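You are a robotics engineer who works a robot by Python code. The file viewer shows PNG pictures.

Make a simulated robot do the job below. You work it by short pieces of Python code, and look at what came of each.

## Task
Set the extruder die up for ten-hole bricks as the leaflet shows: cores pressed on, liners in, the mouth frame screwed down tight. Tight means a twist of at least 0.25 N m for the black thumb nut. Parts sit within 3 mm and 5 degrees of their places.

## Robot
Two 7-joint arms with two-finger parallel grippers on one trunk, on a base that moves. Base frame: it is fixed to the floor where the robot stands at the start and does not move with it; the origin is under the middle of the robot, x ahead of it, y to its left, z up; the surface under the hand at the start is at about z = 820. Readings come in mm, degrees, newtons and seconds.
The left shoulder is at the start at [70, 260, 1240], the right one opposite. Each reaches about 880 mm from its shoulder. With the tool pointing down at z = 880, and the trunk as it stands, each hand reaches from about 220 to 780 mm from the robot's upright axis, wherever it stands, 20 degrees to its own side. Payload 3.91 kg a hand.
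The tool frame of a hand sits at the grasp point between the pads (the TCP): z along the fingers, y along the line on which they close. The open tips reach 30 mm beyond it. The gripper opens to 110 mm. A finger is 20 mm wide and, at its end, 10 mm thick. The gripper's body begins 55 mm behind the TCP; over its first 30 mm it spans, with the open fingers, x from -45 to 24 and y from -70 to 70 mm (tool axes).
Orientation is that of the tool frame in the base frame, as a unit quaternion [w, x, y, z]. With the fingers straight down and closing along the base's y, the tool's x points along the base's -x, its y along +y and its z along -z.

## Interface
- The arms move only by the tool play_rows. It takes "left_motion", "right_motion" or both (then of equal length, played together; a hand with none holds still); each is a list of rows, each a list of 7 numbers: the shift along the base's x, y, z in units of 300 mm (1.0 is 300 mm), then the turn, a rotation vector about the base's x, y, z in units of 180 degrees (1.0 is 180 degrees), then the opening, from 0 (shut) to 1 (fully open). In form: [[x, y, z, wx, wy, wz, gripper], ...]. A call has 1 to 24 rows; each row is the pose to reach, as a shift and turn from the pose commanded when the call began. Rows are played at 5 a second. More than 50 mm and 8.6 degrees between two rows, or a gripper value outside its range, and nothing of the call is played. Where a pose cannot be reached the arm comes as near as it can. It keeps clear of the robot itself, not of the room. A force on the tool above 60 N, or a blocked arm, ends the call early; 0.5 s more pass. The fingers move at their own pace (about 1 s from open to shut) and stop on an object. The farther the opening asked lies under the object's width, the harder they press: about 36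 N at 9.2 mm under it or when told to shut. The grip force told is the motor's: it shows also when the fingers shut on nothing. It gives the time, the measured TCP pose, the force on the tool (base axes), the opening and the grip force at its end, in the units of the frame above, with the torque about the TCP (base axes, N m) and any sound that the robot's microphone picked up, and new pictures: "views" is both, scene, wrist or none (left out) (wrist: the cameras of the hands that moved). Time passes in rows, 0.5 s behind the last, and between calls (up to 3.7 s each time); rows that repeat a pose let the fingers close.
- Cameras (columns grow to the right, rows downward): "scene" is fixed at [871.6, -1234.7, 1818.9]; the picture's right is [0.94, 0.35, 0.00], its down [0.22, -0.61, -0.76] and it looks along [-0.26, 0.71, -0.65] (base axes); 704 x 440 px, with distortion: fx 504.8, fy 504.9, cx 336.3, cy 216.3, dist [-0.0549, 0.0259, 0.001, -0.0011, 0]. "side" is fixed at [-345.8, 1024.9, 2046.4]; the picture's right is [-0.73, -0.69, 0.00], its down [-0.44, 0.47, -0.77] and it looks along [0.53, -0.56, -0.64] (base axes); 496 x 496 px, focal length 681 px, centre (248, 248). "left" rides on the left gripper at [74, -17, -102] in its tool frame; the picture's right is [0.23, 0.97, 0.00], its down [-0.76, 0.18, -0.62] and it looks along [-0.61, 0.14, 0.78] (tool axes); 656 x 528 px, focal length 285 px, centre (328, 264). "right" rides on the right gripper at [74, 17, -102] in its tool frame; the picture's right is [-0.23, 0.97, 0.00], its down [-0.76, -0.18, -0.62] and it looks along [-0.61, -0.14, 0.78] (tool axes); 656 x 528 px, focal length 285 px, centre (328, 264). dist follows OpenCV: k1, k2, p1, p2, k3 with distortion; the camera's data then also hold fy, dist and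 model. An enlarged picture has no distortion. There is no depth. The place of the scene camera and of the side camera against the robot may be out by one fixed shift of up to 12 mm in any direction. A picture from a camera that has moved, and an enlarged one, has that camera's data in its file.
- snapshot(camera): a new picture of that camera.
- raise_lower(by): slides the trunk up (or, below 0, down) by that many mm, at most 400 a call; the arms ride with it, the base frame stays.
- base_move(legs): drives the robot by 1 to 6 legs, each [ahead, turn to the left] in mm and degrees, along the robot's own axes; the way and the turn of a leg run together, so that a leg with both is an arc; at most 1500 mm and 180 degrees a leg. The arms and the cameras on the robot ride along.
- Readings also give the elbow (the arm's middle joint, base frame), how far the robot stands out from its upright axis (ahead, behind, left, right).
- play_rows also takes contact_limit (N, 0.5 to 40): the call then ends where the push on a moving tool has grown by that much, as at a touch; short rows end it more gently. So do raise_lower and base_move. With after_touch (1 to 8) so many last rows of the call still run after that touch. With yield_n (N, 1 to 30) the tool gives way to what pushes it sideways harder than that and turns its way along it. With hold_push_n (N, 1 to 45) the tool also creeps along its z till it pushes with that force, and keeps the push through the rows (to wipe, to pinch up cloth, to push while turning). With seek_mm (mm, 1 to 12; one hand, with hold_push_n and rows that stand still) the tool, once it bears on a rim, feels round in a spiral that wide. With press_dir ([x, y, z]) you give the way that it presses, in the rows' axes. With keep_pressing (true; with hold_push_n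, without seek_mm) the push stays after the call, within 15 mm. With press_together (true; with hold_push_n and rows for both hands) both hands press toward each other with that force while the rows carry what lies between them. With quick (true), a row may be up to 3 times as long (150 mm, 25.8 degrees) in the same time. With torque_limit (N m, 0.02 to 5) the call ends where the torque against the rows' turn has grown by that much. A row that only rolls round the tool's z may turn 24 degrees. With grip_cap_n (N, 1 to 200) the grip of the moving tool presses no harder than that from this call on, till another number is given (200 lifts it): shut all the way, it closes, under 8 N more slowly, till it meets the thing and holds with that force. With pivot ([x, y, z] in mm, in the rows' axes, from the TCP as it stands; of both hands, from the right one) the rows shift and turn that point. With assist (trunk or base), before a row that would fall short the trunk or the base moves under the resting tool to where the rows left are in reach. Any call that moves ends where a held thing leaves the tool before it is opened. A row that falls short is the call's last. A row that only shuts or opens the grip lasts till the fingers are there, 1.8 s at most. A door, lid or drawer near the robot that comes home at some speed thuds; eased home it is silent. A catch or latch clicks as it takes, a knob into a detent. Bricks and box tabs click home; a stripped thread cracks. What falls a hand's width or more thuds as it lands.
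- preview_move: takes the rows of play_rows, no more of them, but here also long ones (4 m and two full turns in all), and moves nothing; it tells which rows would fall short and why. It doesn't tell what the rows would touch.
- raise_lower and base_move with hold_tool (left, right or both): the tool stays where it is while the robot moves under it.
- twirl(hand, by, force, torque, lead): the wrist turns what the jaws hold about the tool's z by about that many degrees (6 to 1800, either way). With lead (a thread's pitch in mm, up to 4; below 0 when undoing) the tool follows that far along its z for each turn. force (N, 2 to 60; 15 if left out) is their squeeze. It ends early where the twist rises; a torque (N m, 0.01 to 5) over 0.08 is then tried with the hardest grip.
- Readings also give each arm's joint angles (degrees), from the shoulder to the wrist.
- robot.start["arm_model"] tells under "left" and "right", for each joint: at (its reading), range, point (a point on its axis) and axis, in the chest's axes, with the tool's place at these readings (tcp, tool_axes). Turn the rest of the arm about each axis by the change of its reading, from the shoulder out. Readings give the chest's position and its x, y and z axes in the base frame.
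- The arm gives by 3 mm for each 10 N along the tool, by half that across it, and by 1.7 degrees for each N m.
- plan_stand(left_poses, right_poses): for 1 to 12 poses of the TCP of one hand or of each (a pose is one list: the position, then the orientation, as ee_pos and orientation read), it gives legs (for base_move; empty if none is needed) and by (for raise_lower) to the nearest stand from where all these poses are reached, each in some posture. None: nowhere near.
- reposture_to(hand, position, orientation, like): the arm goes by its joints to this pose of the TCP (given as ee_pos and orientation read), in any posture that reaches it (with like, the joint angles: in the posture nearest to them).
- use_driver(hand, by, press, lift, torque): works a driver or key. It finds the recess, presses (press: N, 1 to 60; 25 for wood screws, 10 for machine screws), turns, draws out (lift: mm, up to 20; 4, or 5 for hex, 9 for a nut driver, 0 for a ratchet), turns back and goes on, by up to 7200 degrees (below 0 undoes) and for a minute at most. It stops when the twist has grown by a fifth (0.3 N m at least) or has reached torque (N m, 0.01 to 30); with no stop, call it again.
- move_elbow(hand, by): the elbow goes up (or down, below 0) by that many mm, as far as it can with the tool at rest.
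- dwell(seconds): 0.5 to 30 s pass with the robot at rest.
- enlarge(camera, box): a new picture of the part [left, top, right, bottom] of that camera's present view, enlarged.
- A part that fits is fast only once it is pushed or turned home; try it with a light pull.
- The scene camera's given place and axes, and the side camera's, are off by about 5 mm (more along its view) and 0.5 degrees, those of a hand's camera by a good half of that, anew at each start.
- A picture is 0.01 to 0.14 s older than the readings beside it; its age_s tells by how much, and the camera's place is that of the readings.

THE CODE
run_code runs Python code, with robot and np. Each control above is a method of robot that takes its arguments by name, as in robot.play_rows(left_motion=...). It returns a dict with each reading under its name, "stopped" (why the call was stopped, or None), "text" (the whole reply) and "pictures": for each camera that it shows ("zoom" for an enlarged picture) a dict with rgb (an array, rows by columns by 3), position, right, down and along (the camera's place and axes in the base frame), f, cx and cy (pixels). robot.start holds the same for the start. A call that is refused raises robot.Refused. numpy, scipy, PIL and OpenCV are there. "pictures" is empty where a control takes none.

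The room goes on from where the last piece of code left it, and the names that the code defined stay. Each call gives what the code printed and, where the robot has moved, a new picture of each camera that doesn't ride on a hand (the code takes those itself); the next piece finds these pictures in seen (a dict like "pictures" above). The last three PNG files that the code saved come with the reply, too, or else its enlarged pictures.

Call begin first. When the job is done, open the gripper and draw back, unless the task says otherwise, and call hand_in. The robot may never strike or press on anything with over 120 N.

Request:
begin()

```text
The code runs in /workdir/runs/start0.
time_s: 0.0
left_ee_pos: [527.3, 313.3, 1192.0]
left_orientation: [-0.001, 0.0, 1.0, 0.0]
left_contact_force: [-0.4, 0.8, -1.0]
left_wrist_torque: [-0.03, 0.02, -0.02]
left_width: 109.9
left_finger_force: 0.0
left_joint angles: [132.6, 33.9, -120.4, 94.5, -83.6, 33.8, 143.1]
left_elbow: [325.1, 447.9, 1449.8]
right_ee_pos: [593.7, -241.5, 1127.3]
right_orientation: [0.0, 0.0, 1.0, 0.0]
right_contact_force: [0.8, 1.2, 0.1]
right_wrist_torque: [-0.01, -0.01, 0.01]
right_width: 110.2
right_finger_force: 0.0
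right_joint angles: [117.5, 22.9, -112.9, 79.4, -83.6, 26.8, 142.9]
right_elbow: [395.1, -379.3, 1397.2]
trunk travel left (down, up): [-750.0, 190.0]
robot x, y, heading: [-1.2, -0.4, -0.3]
stands out: [647.0, 284.0, 531.0, 462.0]
chest position: [0.2, 0.3, 1239.9]
chest axes: [[1.0, 0.0, -0.0002], [0.0, 1.0, 0.0], [0.0002, 0.0, 1.0]]
at 0 s; pictures: scene, side
```

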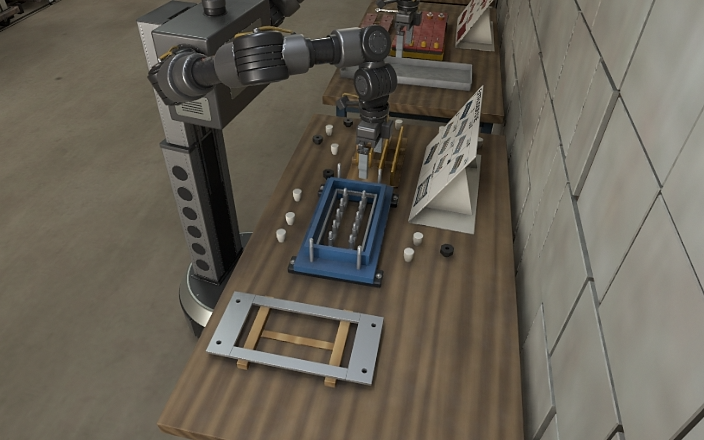

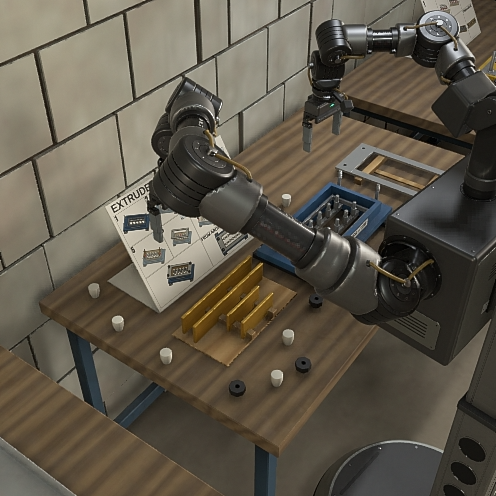

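```python
from PIL import Image
import os
def save(p,name):
    Image.fromarray(p['rgb']).save(name)
print(robot.start.keys())
for c in ['left','right']:
    r=robot.snapshot(camera=c)
    p=r['pictures'][c]
    print({k:v for k,v in p.items() if k!='rgb'})
    save(p,c+'.png')
r=robot.enlarge(camera='scene',box=[190,90,500,400]); save(r['pictures']['zoom'],'z.png')
print(robot.start['arm_model'])
print(os.getcwd())
```

```text
dict_keys(['stopped', 'text', 'time_s', 'left_ee_pos', 'left_orientation', 'left_contact_force', 'left_wrist_torque', 'left_width', 'left_finger_force', 'left_joint angles', 'left_elbow', 'right_ee_pos', 'right_orientation', 'right_contact_force', 'right_wrist_torque', 'right_width', 'right_finger_force', 'right_joint angles', 'right_elbow', 'trunk travel left (down, up)', 'robot x, y, heading', 'stands out', 'chest position', 'chest axes', 'pictures', 'arm_model'])
{'position': array([ 454.3,  298.5, 1295.1]), 'right': array([-2.278e-01,  9.738e-01, -9.000e-04]), 'down': array([0.7616, 0.1787, 0.6229]), 'along': array([ 0.6067,  0.1412, -0.7824]), 'f': 285.4, 'cx': 328.0, 'cy': 264.0, 'age_s': 0.118}
{'position': array([ 519.5, -223.4, 1230. ]), 'right': array([ 2.271e-01,  9.738e-01, -1.000e-04]), 'down': array([ 0.7621, -0.1777,  0.6226]), 'along': array([ 0.6063, -0.1415, -0.7825]), 'f': 285.4, 'cx': 328.0, 'cy': 264.0, 'age_s': 0.101}
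{'left': {'at': [132.57, 33.89, -120.43, 94.52, -83.65, 33.79, 143.07], 'range': [[-66.0, 170.0], [-23.0, 147.0], [-147.0, 147.0], [2.0, 144.0], [-84.0, 84.0], [-115.0, 115.0], [-172.0, 172.0]], 'point': [[69.8, 187.7, 0.1], [69.8, 260.1, 0.1], [139.1, 323.4, 63.9], [322.6, 448.9, 211.2], [493.2, 288.6, 207.1], [527.7, 314.5, 142.7], [527.7, 314.5, 87.7]], 'axis': [[0.0, -1.0, 0.0], [-0.6767, 0.0, 0.7363], [-0.6112, -0.5575, -0.5618], [0.3756, 0.4205, -0.8259], [-0.6643, -0.4993, -0.5563], [-0.6008, 0.7994, -0.0002], [-0.0002, 0.0, 1.0]], 'slides': [False, False, False, False, False, False, False], 'tcp': [527.8, 314.5, -47.3], 'tool_axes': [[-1.0, 0.0, -0.0002], [0.0, 1.0, 0.0], [0.0002, 0.0, -1.0]]}, 'right': {'at': [117.53, 22.9, -112.93, 79.44, -83.65, 26.84, 142.92], 'range': [[-66.0, 170.0], [-23.0, 147.0], [-147.0, 147.0], [2.0, 144.0], [-84.0, 84.0], [-115.0, 115.0], [-172.0, 172.0]], 'point': [[69.8, -187.8, 0.1], [69.8, -260.2, 0.1], [162.5, -304.4, 48.4], [394.3, -381.2, 155.7], [564.7, -220.8, 146.8], [592.6, -241.9, 77.6], [592.6, -241.9, 22.6]], 'axis': [[0.0, -1.0, 0.0], [0.4624, 0.0, -0.8867], [0.8168, -0.3892, 0.4259], [-0.2915, 0.3588, 0.8867], [0.7117, -0.5381, 0.4516], [0.603, 0.7977, 0.0002], [0.0003, 0.0, -1.0]], 'slides': [False, False, False, False, False, False, False], 'tcp': [592.7, -241.9, -112.4], 'tool_axes': [[-1.0, 0.0001, -0.0003], [0.0001, 1.0, 0.0], [0.0003, 0.0, -1.0]]}}
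/workdir/runs/start0
at 0 s; pictures: left.png, right.png, z.png
```

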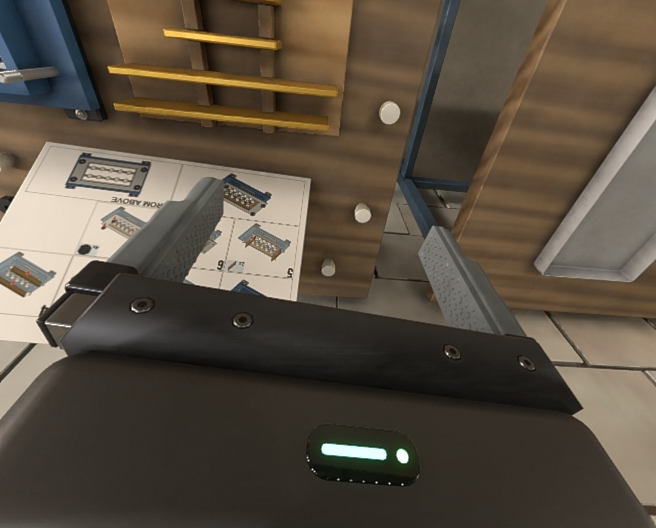

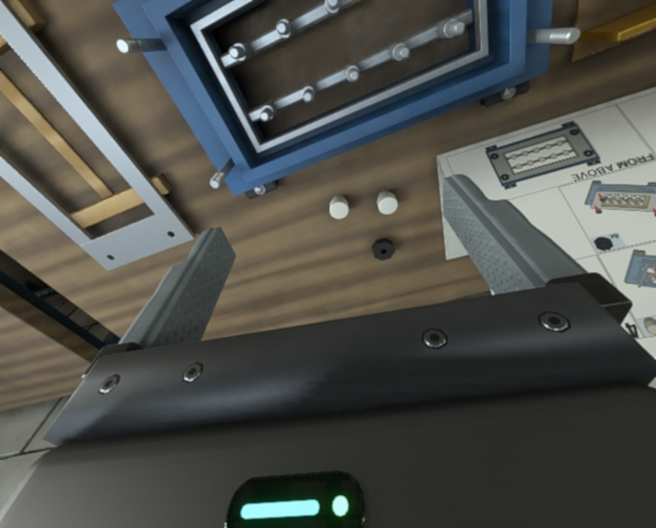

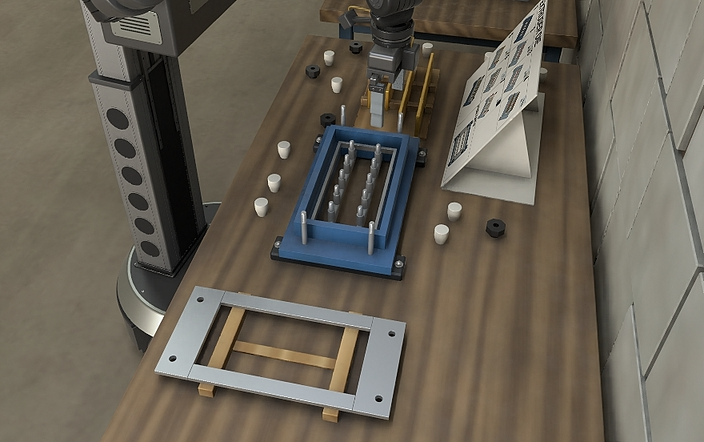

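```python
from scipy.spatial.transform import Rotation as Rot
import cv2
def Rq(q): return Rot.from_quat([q[1],q[2],q[3],q[0]])
def qR(R):
    q=R.as_quat(); return [q[3],q[0],q[1],q[2]]
S={'r':robot.start}
def upd(r):
    if 'left_ee_pos' in r: S['r']=r
    return r
def pos(h): return np.array(S['r'][h+'_ee_pos'],float)
def ori(h): return Rq(S['r'][h+'_orientation'])
def zoom(cam,box,name=None,rot=False):
    r=robot.enlarge(camera=cam,box=[int(b) for b in box]); p=r['pictures']['zoom']
    if name:
        im=p['rgb'][::-1,::-1] if rot else p['rgb']
        Image.fromarray(im).save(name)
    return p
def snap(cam,name=None):
    p=robot.snapshot(camera=cam)['pictures'][cam]
    if name: save(p,name)
    return p
p=zoom('left',[0,120,330,340],'a.png',True); print(p['rgb'].shape,{k:v for k,v in p.items() if k!='rgb'})
p=zoom('side',[90,160,270,340],'b.png')
p=zoom('right',[420,70,656,350],'c.png',True)
print({k:v for k,v in robot.start['pictures']['scene'].items() if k!='rgb'})
```

```text
(528, 656, 3) {'position': array([ 454.3,  298.5, 1295.1]), 'right': array([-2.278e-01,  9.738e-01, -9.000e-04]), 'down': array([0.7616, 0.1787, 0.6229]), 'along': array([ 0.6067,  0.1412, -0.7824]), 'f': 567.4, 'cx': 652.0, 'cy': 331.6, 'age_s': 0.118}
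{'position': array([  871.6, -1234.7,  1818.9]), 'right': array([0.9385, 0.3453, 0.    ]), 'down': array([ 0.2239, -0.6085, -0.7613]), 'along': array([-0.2629,  0.7145, -0.6484]), 'f': 504.8, 'cx': 336.3, 'cy': 216.3, 'fy': 504.9, 'dist': array([-0.0549,  0.0259,  0.001 , -0.0011,  0.    ]), 'model': 'radial', 'age_s': 0.117}
at 0 s; pictures: a.png, b.png, c.png
```

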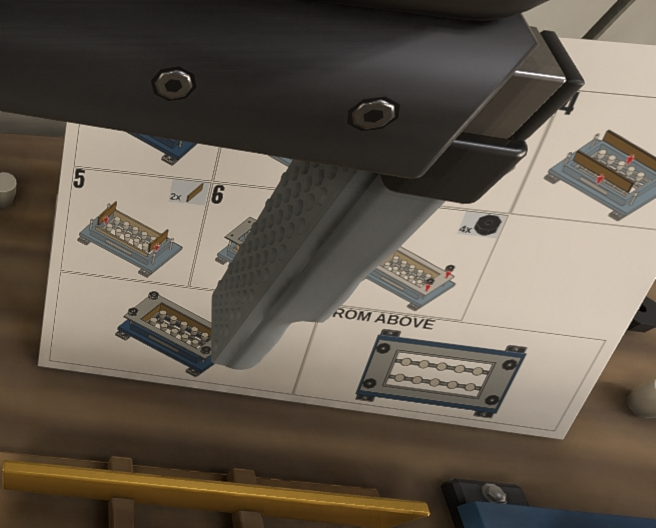

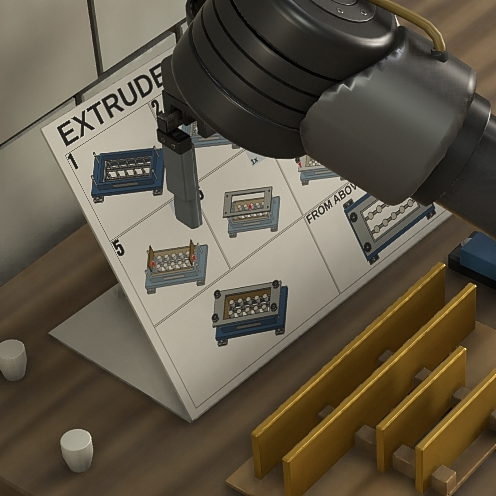

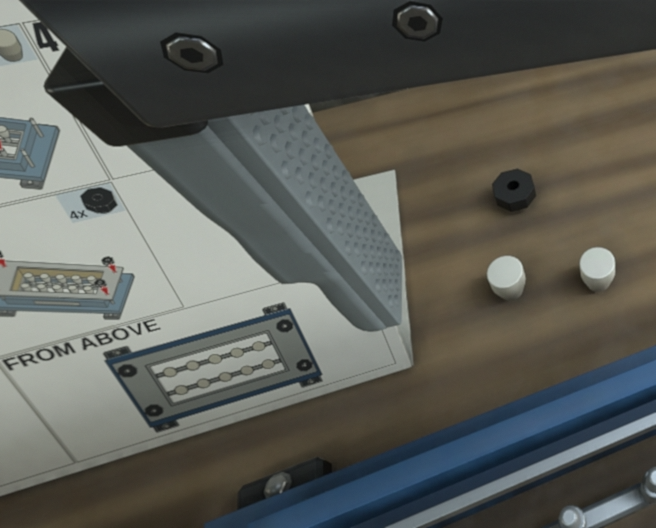

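```python
def ray(p,u,v):
    if 'dist' in p and p.get('dist') is not None:
        K=np.array([[p['f'],0,p['cx']],[0,p.get('fy',p['f']),p['cy']],[0,0,1]])
        x,y=cv2.undistortPoints(np.array([[[u,v]]],float),K,np.array(p['dist']))[0,0]
    else:
        x=(u-p['cx'])/p['f']; y=(v-p['cy'])/p['f']
    d=np.array(p['along'])+x*np.array(p['right'])+y*np.array(p['down'])
    return np.array(p['position'],float),d/np.linalg.norm(d)
def bp(p,u,v,z):
    o,d=ray(p,u,v); return o+d*(z-o[2])/d[2]
def proj(p,X):
    X=np.array(X,float)-p['position']
    z=X@np.array(p['along']); x=X@np.array(p['right'])/z; y=X@np.array(p['down'])/z
    if 'dist' in p and p.get('dist') is not None:
        k1,k2,p1,p2,k3=p['dist']; r2=x*x+y*y; f=1+k1*r2+k2*r2*r2
        x,y=x*f+2*p1*x*y+p2*(r2+2*x*x), y*f+p1*(r2+2*y*y)+2*p2*x*y
    return np.stack([p['cx']+p['f']*x,p['cy']+p['f']*y],-1)
def tri(obs):
    A=np.zeros((3,3));b=np.zeros(3)
    rs=[ray(*o) for o in obs]
    for o,d in rs:
        M=np.eye(3)-np.outer(d,d);A+=M;b+=M@o
    X=np.linalg.solve(A,b)
    return X,[round(float(np.linalg.norm(np.cross(X-o,d))),1) for o,d in rs]
np.set_printoptions(precision=1,suppress=True,linewidth=150)
L=snap('left');Rr=snap('right');sc=robot.start['pictures']['scene'];sd=robot.start['pictures']['side']
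print('leaflet',bp(L,46,143,820),bp(L,311,178,820),bp(Rr,437,154,820))
for n,uv in dict(c1=(297,197),c2=(290,221),c3=(281,238),c4=(418,241),c5=(409,258),c6=(329,133),c7=(335,152),n1=(447,252),n2=(317,141),n3=(327,175),n4=(348,124),
   d1=(293,272),d2=(378,284),f1=(207,352),f2=(372,385),f3=(383,318),f4=(234,293)).items():
    print(n,bp(sc,*uv,830))
for n,uv in dict(c1=(95,293),c2=(118,326),c3=(166,358),c4=(288,340),c5=(276,381),n1=(237,389),n2=(303,366),n3=(316,302),t1=(277,455),t2=(40,305)).items():
    print(n,bp(sd,*uv,825))
```

```text
leaflet [ 685.5 -109.   820. ] [645.7 312.9 820. ] [ 679.6 -103.5  820. ]
c1 [321.4 -99.5 830. ]
c2 [ 348.2 -213.1  830. ]
c3 [ 354.6 -290.3  830. ]
c4 [ 727.8 -166.5  830. ]
c5 [ 720.1 -242.1  830. ]
c6 [278.4 298.4 830. ]
c7 [344.5 184.5 830. ]
n1 [ 814.6 -182.5  830. ]
n2 [257.1 230.5 830. ]
n3 [367.9  44.2 830. ]
n4 [323.4 386.1 830. ]
d1 [ 441.3 -400.7  830. ]
d2 [ 667.1 -363.3  830. ]
f1 [ 357.4 -700.8  830. ]
f2 [ 739.4 -649.8  830. ]
f3 [ 710.6 -465.7  830. ]
f4 [ 328.9 -520.9  830. ]
c1 [819.7 366.6 825. ]
c2 [683.5 399.2 825. ]
c3 [520.3 386.5 825. ]
c4 [349.4 147.6 825. ]
c5 [287.8 260.7 825. ]
n1 [336.3 337.6 825. ]
n2 [271.4 185.  825. ]
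n3 [382.5  -0.2 825. ]
t1 [159.2 402.9 825. ]
t2 [885.6 489.2 825. ]
at 0 s; pictures: none, as the robot has not moved
```

```python
R0=Rq([0,0,1,0])
def Rz(a): return Rot.from_euler('z',a,degrees=True)
def Ry(a): return Rot.from_euler('y',a,degrees=True)
def Rx(a): return Rot.from_euler('x',a,degrees=True)
def down(yaw=0): return Rz(yaw)*R0
G={'left':1.0,'right':1.0}
CMD={'left':(np.array([527.3,313.3,1192.0]),R0),'right':(np.array([593.7,-241.5,1127.3]),R0)}
def brief(r,h):
    R=Rq(r[h+'_orientation']); e=(R*R0.inv()).as_euler('xyz',degrees=True)
    print(h,'t',r['time_s'],'pos',np.array(r[h+'_ee_pos']),'rpy',e,'F',np.array(r[h+'_contact_force']),'T',[round(x,2) for x in r[h+'_wrist_torque']],'w',r[h+'_width'],'gf',r[h+'_finger_force'],'stop',r['stopped'], ('SOUND '+str([v for k,v in r.items() if 'sound' in k or 'hear' in k or 'mic' in k])) if any(('sound' in k or 'hear' in k or 'mic' in k) for k in r) else '')
def play(h,rows,quiet=False,**kw):
    r=upd(robot.play_rows(**{h+'_motion':[[float(x) for x in row] for row in rows]},**kw))
    G[h]=float(rows[-1][6])
    if not quiet or r['stopped']: brief(r,h)
    return r
def mkrows(dp,rv,g,step=40,astep=8,n=None):
    if n is None: n=int(max(1,np.ceil(np.linalg.norm(dp)/step),np.ceil(np.linalg.norm(rv)/astep)))
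    return [list(np.array(dp)*(i/n)/300)+list(np.array(rv)*(i/n)/180)+[g] for i in range(1,n+1)]
def go(h,p=None,R=None,g=None,step=40,astep=8,quiet=False,hold=0,**kw):
    g=G[h] if g is None else g
    p=pos(h) if p is None else np.array(p,float); R=ori(h) if R is None else R
    while True:
        dp=p-pos(h); rv=np.degrees((R*ori(h).inv()).as_rotvec())
        rows=mkrows(dp,rv,g,step,astep)
        last=len(rows)+hold<=24
        if not last: rows=rows[:20]
        else: rows=rows+[rows[-1]]*hold
        r=play(h,rows,quiet=quiet or not last,**kw)
        if last or r['stopped']: return r
def rel(h,d,g=None,step=40,rv=(0,0,0),astep=8,hold=0,**kw):
    g=G[h] if g is None else g
    rows=mkrows(np.array(d,float),np.array(rv,float),g,step,astep); rows+= [rows[-1]]*hold
    return play(h,rows,**kw)
def pv(h,p,R,g=1):
    dp=np.array(p)-pos(h); rv=np.degrees((R*ori(h).inv()).as_rotvec())
    r=robot.preview_move(**{h+'_motion':[[float(x) for x in row] for row in mkrows(dp,rv,g,n=8)]}); print(r['text'])
pv('left',[500,120,1200],Ry(-35)*R0)
r=go('left',[500,120,1200],Ry(-35)*R0)
print(r['text'])
L=snap('left','a.png')
```

```text
left hand would fall short: row 5, 6, 7, 8 (row 5: joint 5, 7 at its end (1 is at the shoulder); short by 21.0 mm and 4.0 degrees; another posture of the arm reaches the last pose; with assist the robot looks for a place from which the rows are in reach)
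left t 1.4 pos [ 513.7  211.8 1196.1] rpy [  0.3 -18.3  -0.3] F [ 0.7 -0.7 -0.6] T [0.01, 0.05, 0.02] w 109.9 gf 0.1 stop None 
time_s: 1.4
left_ee_pos: [513.7, 211.8, 1196.1]
left_orientation: [0.159, 0.002, 0.987, 0.002]
left_contact_force: [0.7, -0.7, -0.6]
left_wrist_torque: [0.01, 0.05, 0.02]
left_width: 109.9
left_finger_force: 0.1
left_joint angles: [127.7, 31.5, -101.0, 114.6, -82.6, 14.6, 172.1]
left_elbow: [340.2, 430.5, 1445.0]
left hand out of reach, approached as far as the arm can: row 3 (row 3: joint 5, 7 at its end (1 is at the shoulder); short by 15.0 mm and 3.0 degrees)
right_ee_pos: [593.8, -241.2, 1127.4]
right_orientation: [0.0, 0.0, 1.0, 0.0]
right_contact_force: [-0.2, -0.3, 0.1]
right_wrist_torque: [0.01, 0.02, 0.02]
right_width: 110.2
right_finger_force: 0.0
right_joint angles: [117.6, 22.8, -113.0, 79.3, -83.7, 26.9, 142.8]
right_elbow: [396.0, -380.4, 1395.6]
left joints allow a turn about the tool's z of: [350.0, 0.0]
trunk travel left (down, up): [-750.0, 190.0]
robot x, y, heading: [-1.2, -0.4, -0.3]
stands out: [647.0, 284.0, 501.0, 462.0]
chest position: [-0.0, 0.3, 1239.4]
chest axes: [[1.0, 0.0002, 0.0], [-0.0002, 1.0, 0.0], [0.0, 0.0, 1.0]]
at 1 s; pictures: scene, side, a.png
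```

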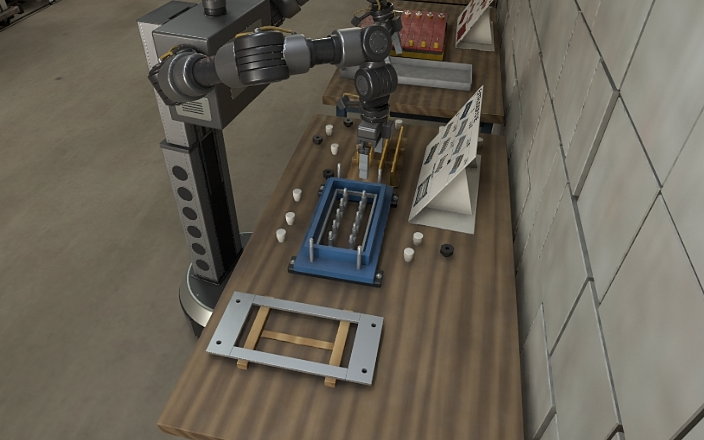

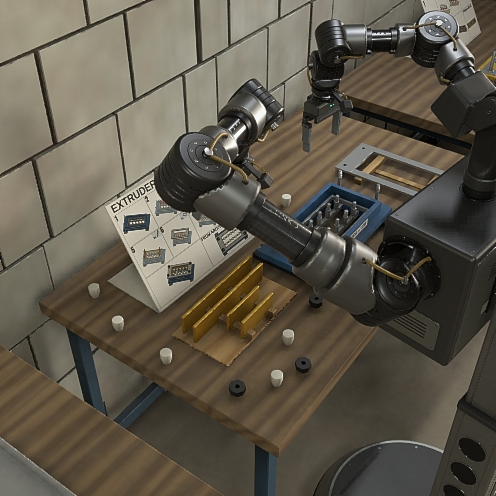

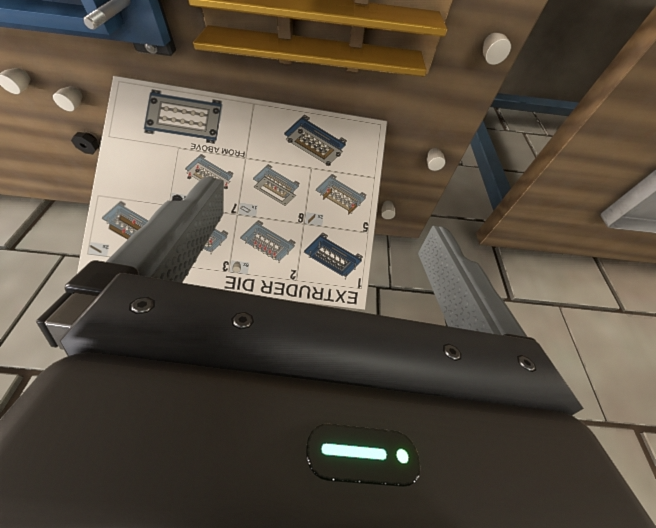

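```python
p=zoom('left',[225,160,385,310],'a.png',True)
p=zoom('left',[75,135,245,290],'b.png',True)
p=zoom('left',[105,70,385,180],'c.png',True)
```

```text
at 1 s; pictures: a.png, b.png, c.png
```

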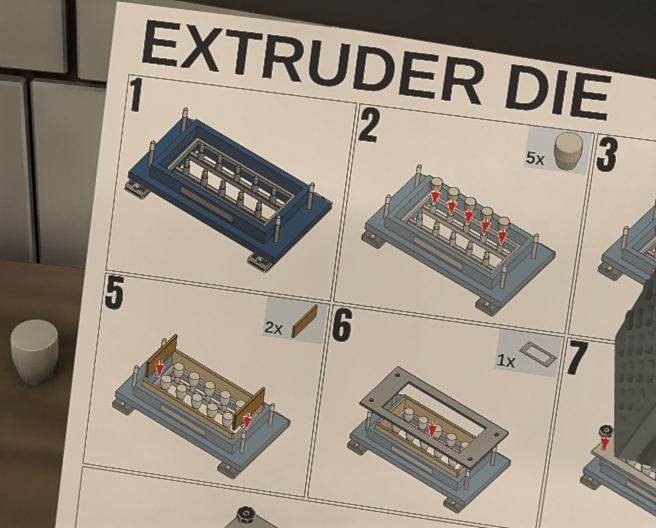

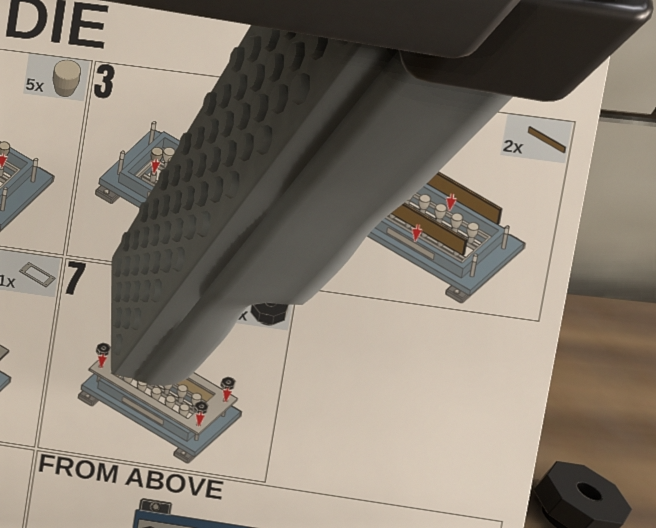

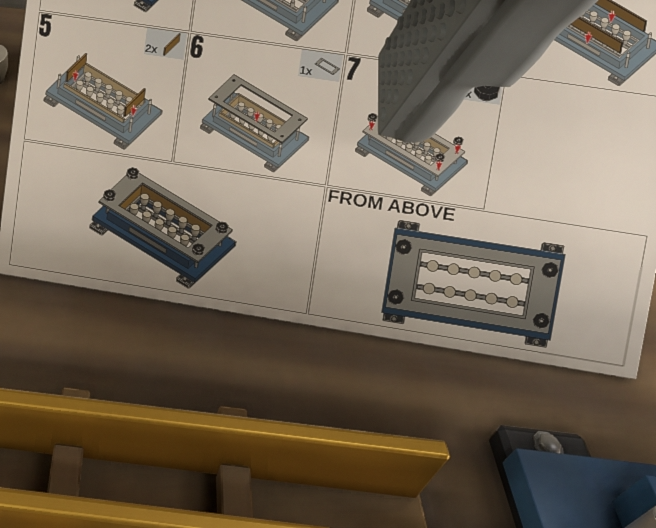

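```python
p=zoom('left',[228,212,310,282],'a.png',True)
r=rel('left',[0,0,0],g=0.0,hold=2)
p=zoom('left',[80,190,240,290],'b.png',True)
p=zoom('left',[160,140,250,215],'c.png',True)
```

```text
left t 2.9 pos [ 514.1  212.3 1195.8] rpy [ -0.1 -18.4   0. ] F [-0.1 -0.3  0.1] T [-0.01, -0.04, 0.0] w 0.0 gf 28.3 stop None
at 3 s; pictures: scene, side, a.png, b.png, c.png
```

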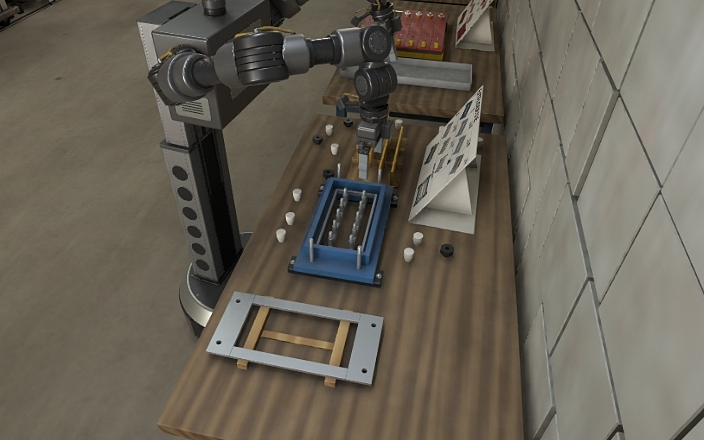

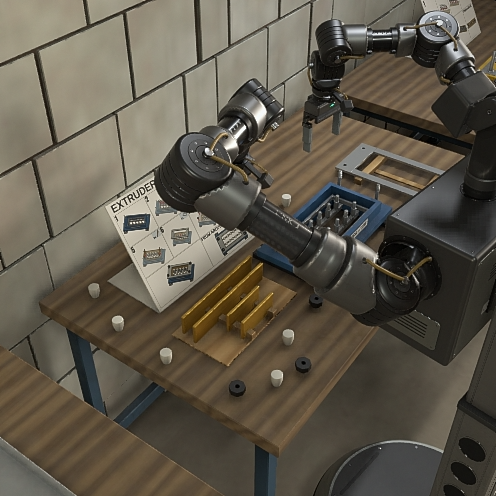

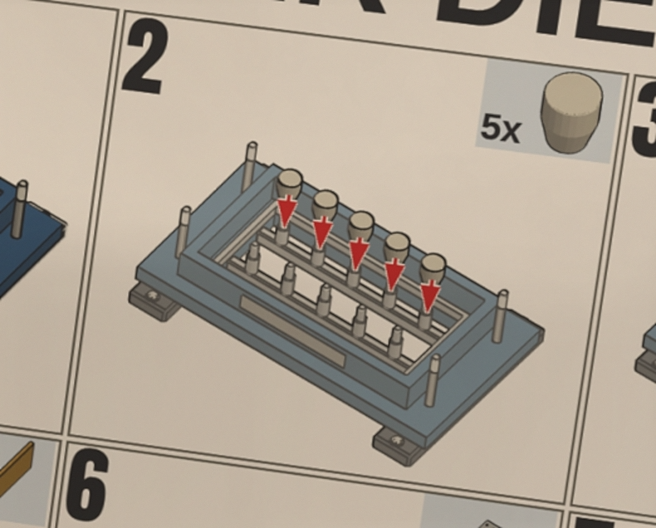

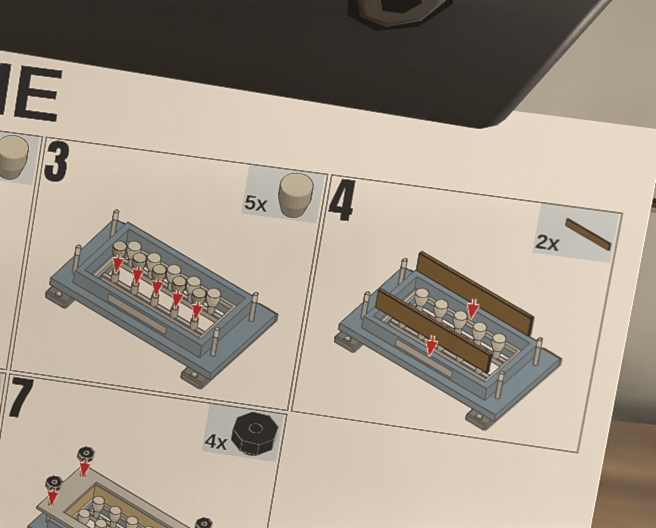

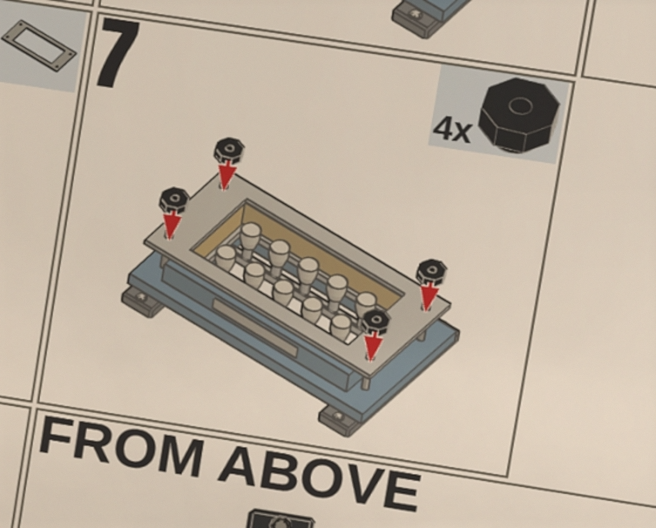

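```python
from scipy.optimize import least_squares
AM=robot.start['arm_model']
def fk(h,q,full=False):
    m=AM[h]; R=np.eye(3); t=np.zeros(3); pts=[]
    for i in range(7):
        a=np.array(m['axis'][i]);a=a/np.linalg.norm(a);p=np.array(m['point'][i])
        pts.append(R@p+t)
        Ri=Rot.from_rotvec(a*np.radians(q[i]-m['at'][i])).as_matrix()
        t=R@(p-Ri@p)+t; R=R@Ri
    P=R@np.array(m['tcp'])+t; O=R@np.array(m['tool_axes']).T
    return (P,O,pts) if full else (P,O)
def chest():
    return np.array(S['r']['chest position']),np.array(S['r']['chest axes']).T
def fkw(h,q):
    c,A=chest();P,O,pts=fk(h,q,True);return c+A@P,A@O,[c+A@p for p in pts]
for h in ['left','right']:
    P,O,pts=fkw(h,S['r'][h+'_joint angles']);print(P,pos(h),np.degrees((Rot.from_matrix(O)*ori(h).inv()).as_rotvec()),pts[3])
def ik(h,p,R,q0,dz=0,w=0.02):
    rg=np.array(AM[h]['range']);mid=rg.mean(1);half=(rg[:,1]-rg[:,0])/2
    c,A=chest();c=c+[0,0,dz]
    def f(q):
        P,O=fk(h,q)
        return np.r_[c+A@P-p,5*np.degrees((Rot.from_matrix(A@O)*R.inv()).as_rotvec()),w*20*((q-mid)/half)**3]
    s=least_squares(f,np.clip(q0,rg[:,0]+.1,rg[:,1]-.1),bounds=(rg[:,0],rg[:,1]),max_nfev=60)
    q=s.x;return q,np.linalg.norm(s.fun[:6]),np.min(np.minimum(q-rg[:,0],rg[:,1]-q))
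def iks(h,p,R,n=12,dz=0):
    rg=np.array(AM[h]['range']);out=[];rs=np.random.RandomState(0)
    for i in range(n):
        q,e,m=ik(h,np.array(p,float),R,rs.uniform(rg[:,0],rg[:,1]),dz)
        if e<2 and not any(np.abs(q-o[0]).max()<15 for o in out): out.append((q,e,m))
    for q,e,m in sorted(out,key=lambda o:-o[2]): print('  ',q,round(e,1),'margin',round(m),'elbow',fkw(h,q)[2][3]+[0,0,dz])
    return out
import time
t=time.time()
for h,p in [('left',[520,-100,930]),('right',[520,-200,930]),('left',[350,300,880])]:
  for yaw in [0,90,-90,180]:
    print(h,p,yaw);iks(h,p,down(yaw),8)
print(time.time()-t)
```

```text
[ 514.2  213.  1197.4] [ 514.1  212.3 1195.8] [ 0.  -0.1 -0. ] [ 340.9  433.9 1441.3]
[ 593.4 -241.6 1127.5] [ 594.  -241.4 1127.1] [-0.1 -0.   0. ] [ 394.8 -380.3 1395.4]
left [520, -100, 930] 0
   [ 105.3  -23.  -132.1   68.9  -47.5   29.1 -172. ] 1.7 margin 0 elbow [ 402.9   91.4 1309.1]
left [520, -100, 930] 90
   [  97.9  -20.3 -118.    62.6  -65.4   20.3  -94.5] 0.0 margin 3 elbow [ 414.2  103.3 1272.5]
left [520, -100, 930] -90
left [520, -100, 930] 180
   [  93.9  -19.4 -110.1   59.2  -73.2   14.   -10. ] 0.0 margin 4 elbow [ 417.4  107.5 1252.8]
right [520, -200, 930] 0
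right [520, -200, 930] 90
   [  99.3   25.2 -115.4  101.   -67.5    4.3   74.8] 0.0 margin 17 elbow [ 422.  -395.6 1283.7]
right [520, -200, 930] -90
   [  99.6   25.  -116.   101.1  -67.     4.5 -105. ] 0.0 margin 17 elbow [ 422.1 -394.8 1285.4]
right [520, -200, 930] 180
   [  99.4   25.1 -115.5  101.   -67.4    4.3  -15.2] 0.0 margin 17 elbow [ 422.1 -395.4 1284. ]
left [350, 300, 880] 0
   [105.7 -19.3 143.5 134.6  42.9 -18.9 170.3] 0.0 margin 2 elbow [ 426.5  152.6 1314.1]
left [350, 300, 880] 90
   [  92.7   46.4 -120.4  134.8  -67.7  -18.2  -95.7] 0.0 margin 9 elbow [ 351.1  515.8 1237.1]
left [350, 300, 880] -90
   [  90.9   47.1 -117.6  134.8  -69.7  -18.1   84.4] 0.0 margin 9 elbow [ 348.3  518.7 1229.7]
   [106.  -18.9 144.1 134.6  42.3 -18.9  80.4] 0.0 margin 3 elbow [ 426.8  154.8 1315.9]
left [350, 300, 880] 180
   [  93.    46.2 -120.9  134.8  -67.3  -18.2   -5.7] 0.0 margin 9 elbow [ 351.5  515.3 1238.4]
   [106.  -18.9 144.1 134.6  42.2 -18.9  -9.6] 0.0 margin 3 elbow [ 426.7  154.8 1316. ]
4.304283618927002
at 3 s; pictures: none, as the robot has not moved
```

```python
def ikb(h,p,R,dz=0,base=None):
    best=None
    for q0 in ([100,25,-115,100,-67,5,0],[60,30,-60,80,-50,-30,0],[30,30,-20,80,0,-60,0]):
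        q,e,m=ik(h,np.array(p,float),R,np.array(q0,float),dz)
        if e<2 and (best is None or m>best[1]): best=(q,m)
    return best
for h,p in [('right',[520,-50,930]),('right',[520,-300,930]),('right',[520,-170,1100]),('right',[320,-100,860]),('right',[815,-182,850]),('right',[535,-585,870]),('right',[368,44,850]),('left',[820,367,860]),('left',[257,230,850]),('left',[520,-100,930]),('right',[520,200,900])]:
    for dz in [-100,0,100,190]:
        b=ikb(h,p,down(180),dz); print(h,p,dz,None if b is None else (b[0],round(b[1])))
```

```text
right [520, -50, 930] -100 (array([ 114.3,    3.4, -118.2,   94.3,  -61.7,   22.2,    0.4]), 22)
right [520, -50, 930] 0 (array([ 100.8,    3. , -118.1,   90.3,  -62.4,   10.7,   -2.8]), 22)
right [520, -50, 930] 100 (array([  86.2,    2.3, -116.2,   80.2,  -63.5,    0.6,  -11.1]), 21)
right [520, -50, 930] 190 (array([  71.8,    0.9, -110. ,   64.6,  -64.2,   -8.1,  -25. ]), 20)
right [520, -300, 930] -100 (array([ 117.7,   36.3, -125. ,  105.6,  -67.1,   16.5,  -24.2]), 17)
right [520, -300, 930] 0 (array([ 102.3,   37.2, -120.8,  101.8,  -65.3,    4.9,  -26.9]), 19)
right [520, -300, 930] 100 (array([  86. ,   36.4, -114.6,   92.6,  -63.2,   -4.4,  -34.2]), 21)
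right [520, -300, 930] 190 (array([  71. ,   33.9, -106.2,   79.2,  -60.7,  -10.6,  -45.1]), 23)
right [520, -170, 1100] -100 (array([ 137.2,   16.4, -124.8,   97.6,  -65.4,   41.9,  -13.6]), 19)
right [520, -170, 1100] 0 (array([ 124.9,   19.2, -121.8,  103.5,  -63.8,   27.5,   -8.6]), 20)
right [520, -170, 1100] 100 (array([ 111.6,   19.9, -120.8,  103.6,  -63.1,   14.5,   -8.3]), 21)
right [520, -170, 1100] 190 (array([  98.9,   19.8, -119.4,   98.9,  -62.8,    4.3,  -12. ]), 21)
right [320, -100, 860] -100 (array([ 108.8,    4.8, -117.1,  139. ,  -59.3,   -5.5,   38.1]), 5)
right [320, -100, 860] 0 (array([  90.5,    5.2, -121.2,  129.7,  -64.8,  -18.8,   30.2]), 14)
right [320, -100, 860] 100 (array([  74.3,    8.1, -122.2,  115.2,  -64.5,  -28.4,   15.1]), 20)
right [320, -100, 860] 190 (array([  56.9,   12.7, -113.2,   98.2,  -63.5,  -36.1,   -6.4]), 20)
right [815, -182, 850] -100 None
right [815, -182, 850] 0 None
right [815, -182, 850] 100 None
right [815, -182, 850] 190 None
right [535, -585, 870] -100 (array([ 106.8,   54.9, -126.7,   66.5,  -72.6,   17.8,  -78.8]), 11)
right [535, -585, 870] 0 (array([  88.3,   54. , -114.6,   59.2,  -66.7,   12.1,  -82. ]), 17)
right [535, -585, 870] 100 (array([  71.9,   46.9, -107.4,   42.8,  -59.4,   12.9,  -88.6]), 25)
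right [535, -585, 870] 190 (array([  61.8,   32.8, -135.6,   20.5,  -33.5,   38.2,  -70.5]), 11)
right [368, 44, 850] -100 (array([ 104.9,  -11.2, -111.8,  109.9,  -62. ,    5.7,   29.6]), 12)
right [368, 44, 850] 0 (array([  88.6,  -11.7, -115.8,  101.1,  -65.2,   -6.1,   21.7]), 11)
right [368, 44, 850] 100 (array([  71.3,  -10.1, -115.1,   86.4,  -67.2,  -17. ,    7.2]), 13)
right [368, 44, 850] 190 (array([ 50.6,  -7.3, -99.1,  66.1, -69.2, -33.9, -19.8]), 15)
left [820, 367, 860] -100 None
left [820, 367, 860] 0 None
left [820, 367, 860] 100 None
left [820, 367, 860] 190 None
left [257, 230, 850] -100 None
left [257, 230, 850] 0 None
left [257, 230, 850] 100 (array([  65.6,   31.1, -122.2,  129.2,  -66. ,  -44. ,    4.6]), 15)
left [257, 230, 850] 190 (array([  48.3,   35.6, -110.9,  111.4,  -55.3,  -47.2,  -22.9]), 29)
left [520, -100, 930] -100 (array([ 108.3,  -18.8, -111.4,   65. ,  -72.1,   27.1,   -5.2]), 4)
left [520, -100, 930] 0 (array([  95.7,  -19.7, -113.7,   60.8,  -69.8,   17. ,   -7.6]), 3)
left [520, -100, 930] 100 (array([  78.5,  -22. , -107.3,   43.5,  -73.4,    1.9,  -22.7]), 1)
left [520, -100, 930] 190 (array([ 45.8, -21.6, -34.8,  31.9, -51. , -75.2, -91.2]), 1)
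right [520, 200, 900] -100 None
right [520, 200, 900] 0 None
right [520, 200, 900] 100 None
right [520, 200, 900] 190 None
at 3 s; pictures: none, as the robot has not moved
```

```python
r=upd(robot.raise_lower(by=90)); brief(r,'left'); brief(r,'right')
r=go('left',[450,330,1200],down(0),g=1)
print(r['left_joint angles'])
r=go('left',[450,330,1200],down(-90),g=1); print(r['left_joint angles'])
r=go('right',[520,-200,1120],down(90)); print(r['right_joint angles'])
V={}
def view(h,name,fn=None):
    r=robot.snapshot(camera=h); p=r['pictures'][h]; p['tcp']=pos(h); p['R']=ori(h); p['h']=h; V[name]=p
    save(p,fn or name+'.png'); return p
view('right','r1'); view('left','l1')
```

```text
left t 4.7 pos [ 514.5  212.9 1285.9] rpy [ -0.1 -18.4   0. ] F [0.7 0.4 0.2] T [-0.01, -0.05, -0.01] w 0.0 gf 27.8 stop None 
right t 4.7 pos [ 594.  -241.8 1216.8] rpy [0. 0. 0.] F [-0.1  0.  -0.2] T [-0.01, 0.0, -0.03] w 110.2 gf 0.1 stop None 
left t 6.0 pos [ 450.5  331.8 1202.5] rpy [0. 0. 0.] F [-0.7  0.2 -0.3] T [0.0, -0.01, 0.04] w 109.5 gf 0.1 stop None 
[132.6, 45.1, -124.5, 120.1, -73.5, 23.7, 159.4]
left t 8.9 pos [ 447.8  327.8 1198.8] rpy [  0.    0.  -90.1] F [ 0.5 -0.1 -0.6] T [0.01, 0.01, 0.01] w 109.5 gf 0.1 stop None 
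[134.5, 43.6, -128.1, 120.9, -70.1, 23.8, 70.8]
right t 11.8 pos [ 518.5 -199.6 1118.3] rpy [ 0.1  0.1 89.8] F [-0.3  0.2  0.9] T [0.01, 0.0, -0.01] w 110.2 gf 0.0 stop None 
[116.9, 23.3, -123.3, 105.8, -62.5, 17.8, 79.7]
at 12 s; pictures: scene, side, r1.png, l1.png
```

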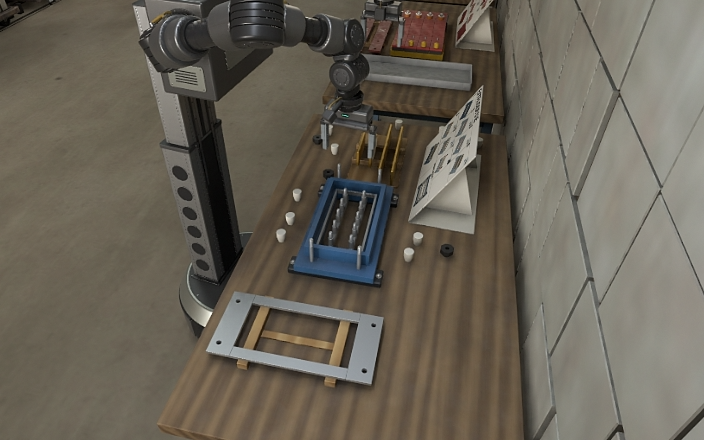

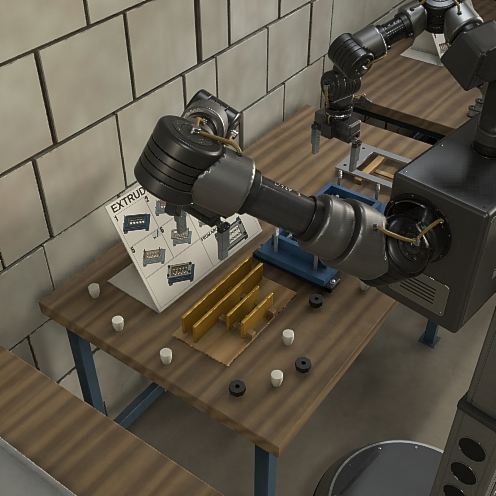

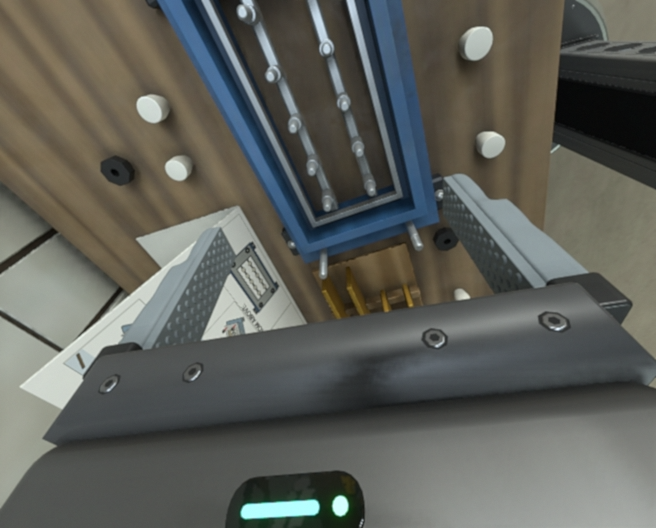

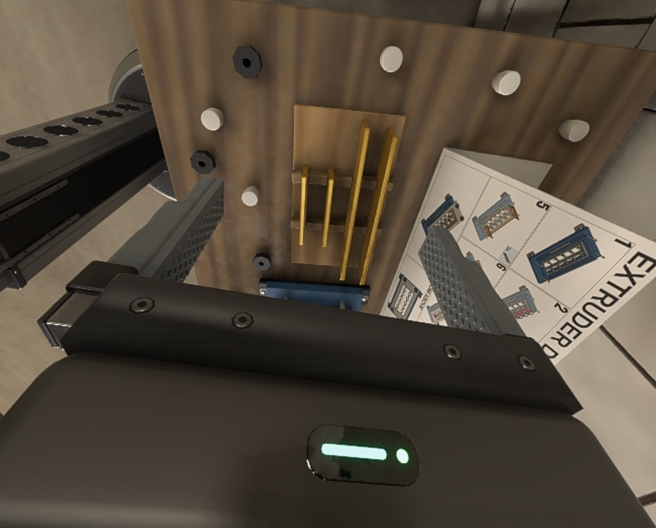

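```python
r=go('right',[500,-200,1100],down(180)); print(r['right_joint angles'])
view('right','r2')
r=go('right',[520,-120,1100],down(270)); print(r['right_joint angles'])
view('right','r3')
```

```text
right t 14.6 pos [ 502.1 -199.8 1101.7] rpy [  -0.2   -0.2 -179.7] F [ 0.  -1.1 -0.2] T [0.02, 0.01, -0.01] w 110.2 gf 0.1 stop None 
[116.2, 23.8, -125.1, 109.9, -59.7, 14.9, -7.7]
right t 17.5 pos [ 519.7 -119.3 1099.2] rpy [  0.1  -0.1 -90.2] F [ 0.1 -1.1  0.3] T [0.01, -0.03, -0.01] w 110.2 gf 0.0 stop None 
[116.4, 10.7, -127.2, 101.8, -54.0, 19.3, -91.2]
at 18 s; pictures: scene, side, r2.png, r3.png
```

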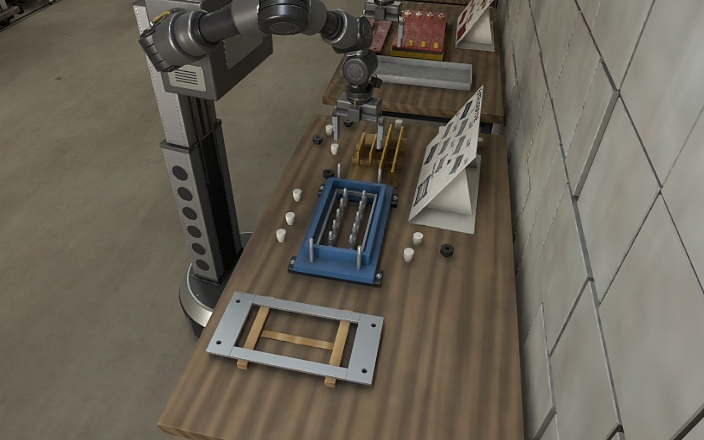

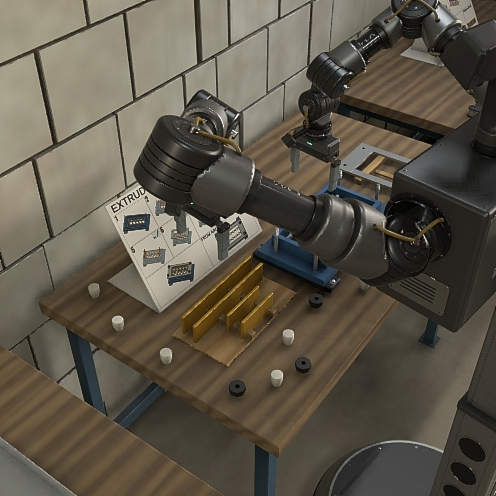

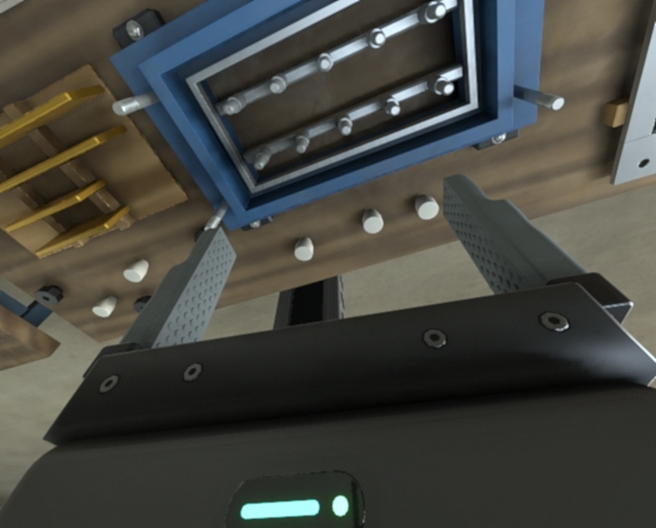

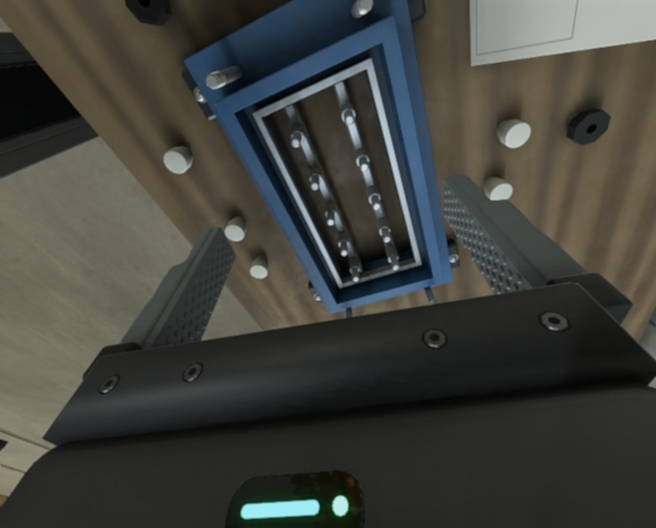

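```python
def T(**k): 
    X,e=tri([(V[n],*uv) for n,uv in k.items()]); return X,e
print('F0',T(r1=(329,206),r2=(228,109),r3=(351,120)))
print('N0',T(r1=(371,191),r2=(258,166),r3=(296,143)))
print('F4',T(r1=(242,11),r2=(440,12),r3=(396,267)))
print('N4',T(r2=(448,89),r3=(356,279)))
print('stud +y far',T(r1=(323,276),r2=(117,108),r3=(357,12)))
print('stud +y near',T(r1=(419,246),r3=(213,81)))
print('core',T(r1=(491,145),r2=(303,253),r3=(175,161)))
print('core',T(r1=(477,43),r2=(373,225),r3=(234,232)))
print('core',T(r1=(151,109),r3=(500,191)))
print('core',T(r1=(178,168),r3=(517,135)))
print('nut',T(r1=(116,171),r3=(591,127)))
print('ledge corner',T(r1=(312,224),r2=(187,79),r3=(371,60)))
print('wall top corner',T(r1=(299,256),r2=(138,66),r3=(394,16)))
print('base top corner',T(r2=(110,57),r1=(305,264)))
p=zoom('right',[230,0,460,185],'a.png')
p=zoom('right',[290,180,470,325],'b.png')
p=zoom('right',[480,95,620,210],'c.png')
```

```text
F0 (array([ 540.3, -111.7,  901.3]), [4.0, 2.2, 2.3])
N0 (array([ 484.6, -119.9,  903.2]), [1.4, 1.4, 0.7])
F4 (array([ 568.2, -304.3,  902.9]), [1.9, 0.9, 1.1])
N4 (array([ 513.6, -311.8,  905.4]), [0.6, 0.6])
stud +y far (array([562.2, -37.4, 942.2]), [0.5, 5.2, 4.8])
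stud +y near (array([439.2, -52.5, 935.8]), [1.2, 1.2])
core (array([ 325.3, -120.2,  848.4]), [1.0, 1.4, 1.0])
core (array([ 352.4, -231.2,  849.9]), [0.3, 0.9, 0.6])
core (array([ 719.2, -254.2,  845.8]), [1.3, 1.3])
core (array([ 727.2, -184.2,  846.7]), [2.4, 2.4])
nut (array([ 815.7, -197.9,  838.5]), [1.5, 1.5])
ledge corner (array([571.1, -72.5, 868.2]), [1.5, 1.9, 0.6])
wall top corner (array([591.5, -47. , 901.1]), [3.1, 1.3, 2.3])
base top corner (array([604.8,   3.1, 853.1]), [2.0, 2.0])
at 18 s; pictures: a.png, b.png, c.png
```

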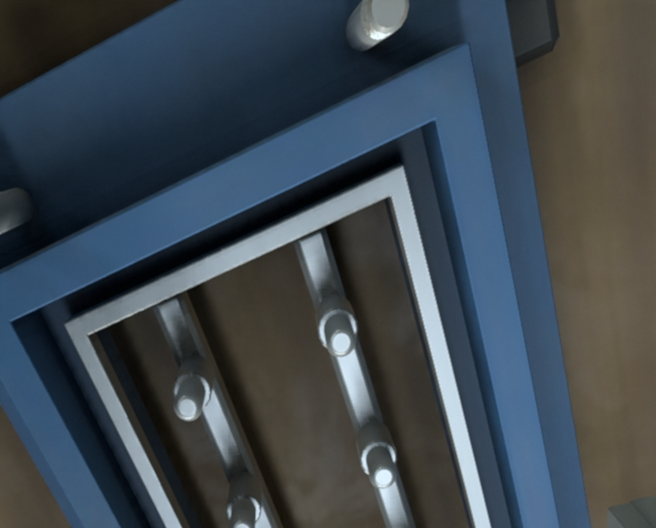

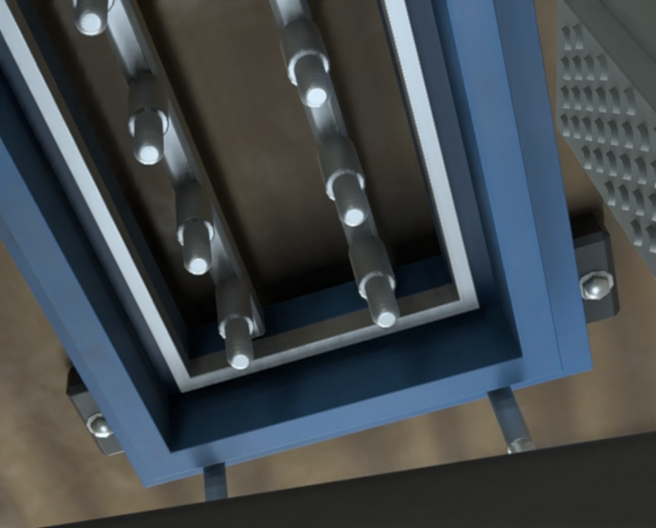

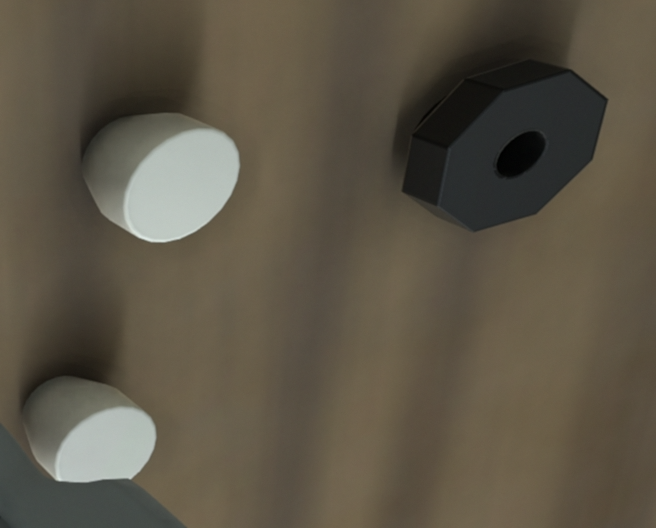

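```python
np.set_printoptions(precision=2,suppress=True,linewidth=150)
for n in ['r1','r2','r3','l1']:
    p=V[n];Rt=p['R'].as_matrix()
    print(n,Rt.T@(p['position']-p['tcp']),(Rt.T@np.array([p['right'],p['down'],p['along']]).T).T.round(4).tolist())
t=time.time();p=zoom('right',[300,100,410,188]);print(time.time()-t,{k:v for k,v in p.items() if k!='rgb'},p['rgb'].shape)
r=robot.snapshot(camera='right');print(r.keys(), r['text'])
for i in range(3):
    r=upd(robot.dwell(seconds=0.5));print(r['right_ee_pos'],r['right_orientation'],r['right_contact_force'],snap('right')['position'])
```

```text
r1 [  71.2    18.34 -102.87] [[-0.2259, 0.9741, 0.0018], [-0.7622, -0.1757, -0.6231], [-0.6067, -0.142, 0.7822]]
r2 [  72.5    16.03 -102.16] [[-0.2254, 0.9743, -0.0002], [-0.7617, -0.1764, -0.6235], [-0.6075, -0.1403, 0.7818]]
r3 [  73.     15.84 -102.88] [[-0.2249, 0.9744, 0.0028], [-0.7619, -0.1741, -0.624], [-0.6075, -0.1425, 0.7815]]
l1 [  74.25  -16.39 -102.4 ] [[0.2262, 0.974, 0.0012], [-0.762, 0.1777, -0.6226], [-0.6067, 0.1399, 0.7825]]
0.615180492401123 {'position': array([ 535.6,  -46.2, 1202. ]), 'right': array([ 0.97, -0.23, -0.  ]), 'down': array([-0.18, -0.76,  0.62]), 'along': array([-0.14, -0.61, -0.78]), 'f': 1702.2, 'cx': 167.0, 'cy': 979.6, 'age_s': 0.092} (528, 656, 3)
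dict_keys(['stopped', 'text', 'taken', 'pictures']) taken
[519.5, -119.2, 1099.1] [0.0, 0.708, 0.706, 0.0] [0.3, -0.1, 0.0] [ 535.6  -46.2 1201.9]
[519.5, -119.4, 1099.1] [0.0, 0.708, 0.706, 0.0] [0.5, 0.6, -0.7] [ 535.6  -46.3 1201.9]
[519.5, -119.4, 1099.1] [0.0, 0.708, 0.706, 0.0] [-0.5, 0.6, 0.3] [ 535.6  -46.4 1202. ]
at 19 s; pictures: scene, side, 037_zoom.png
```

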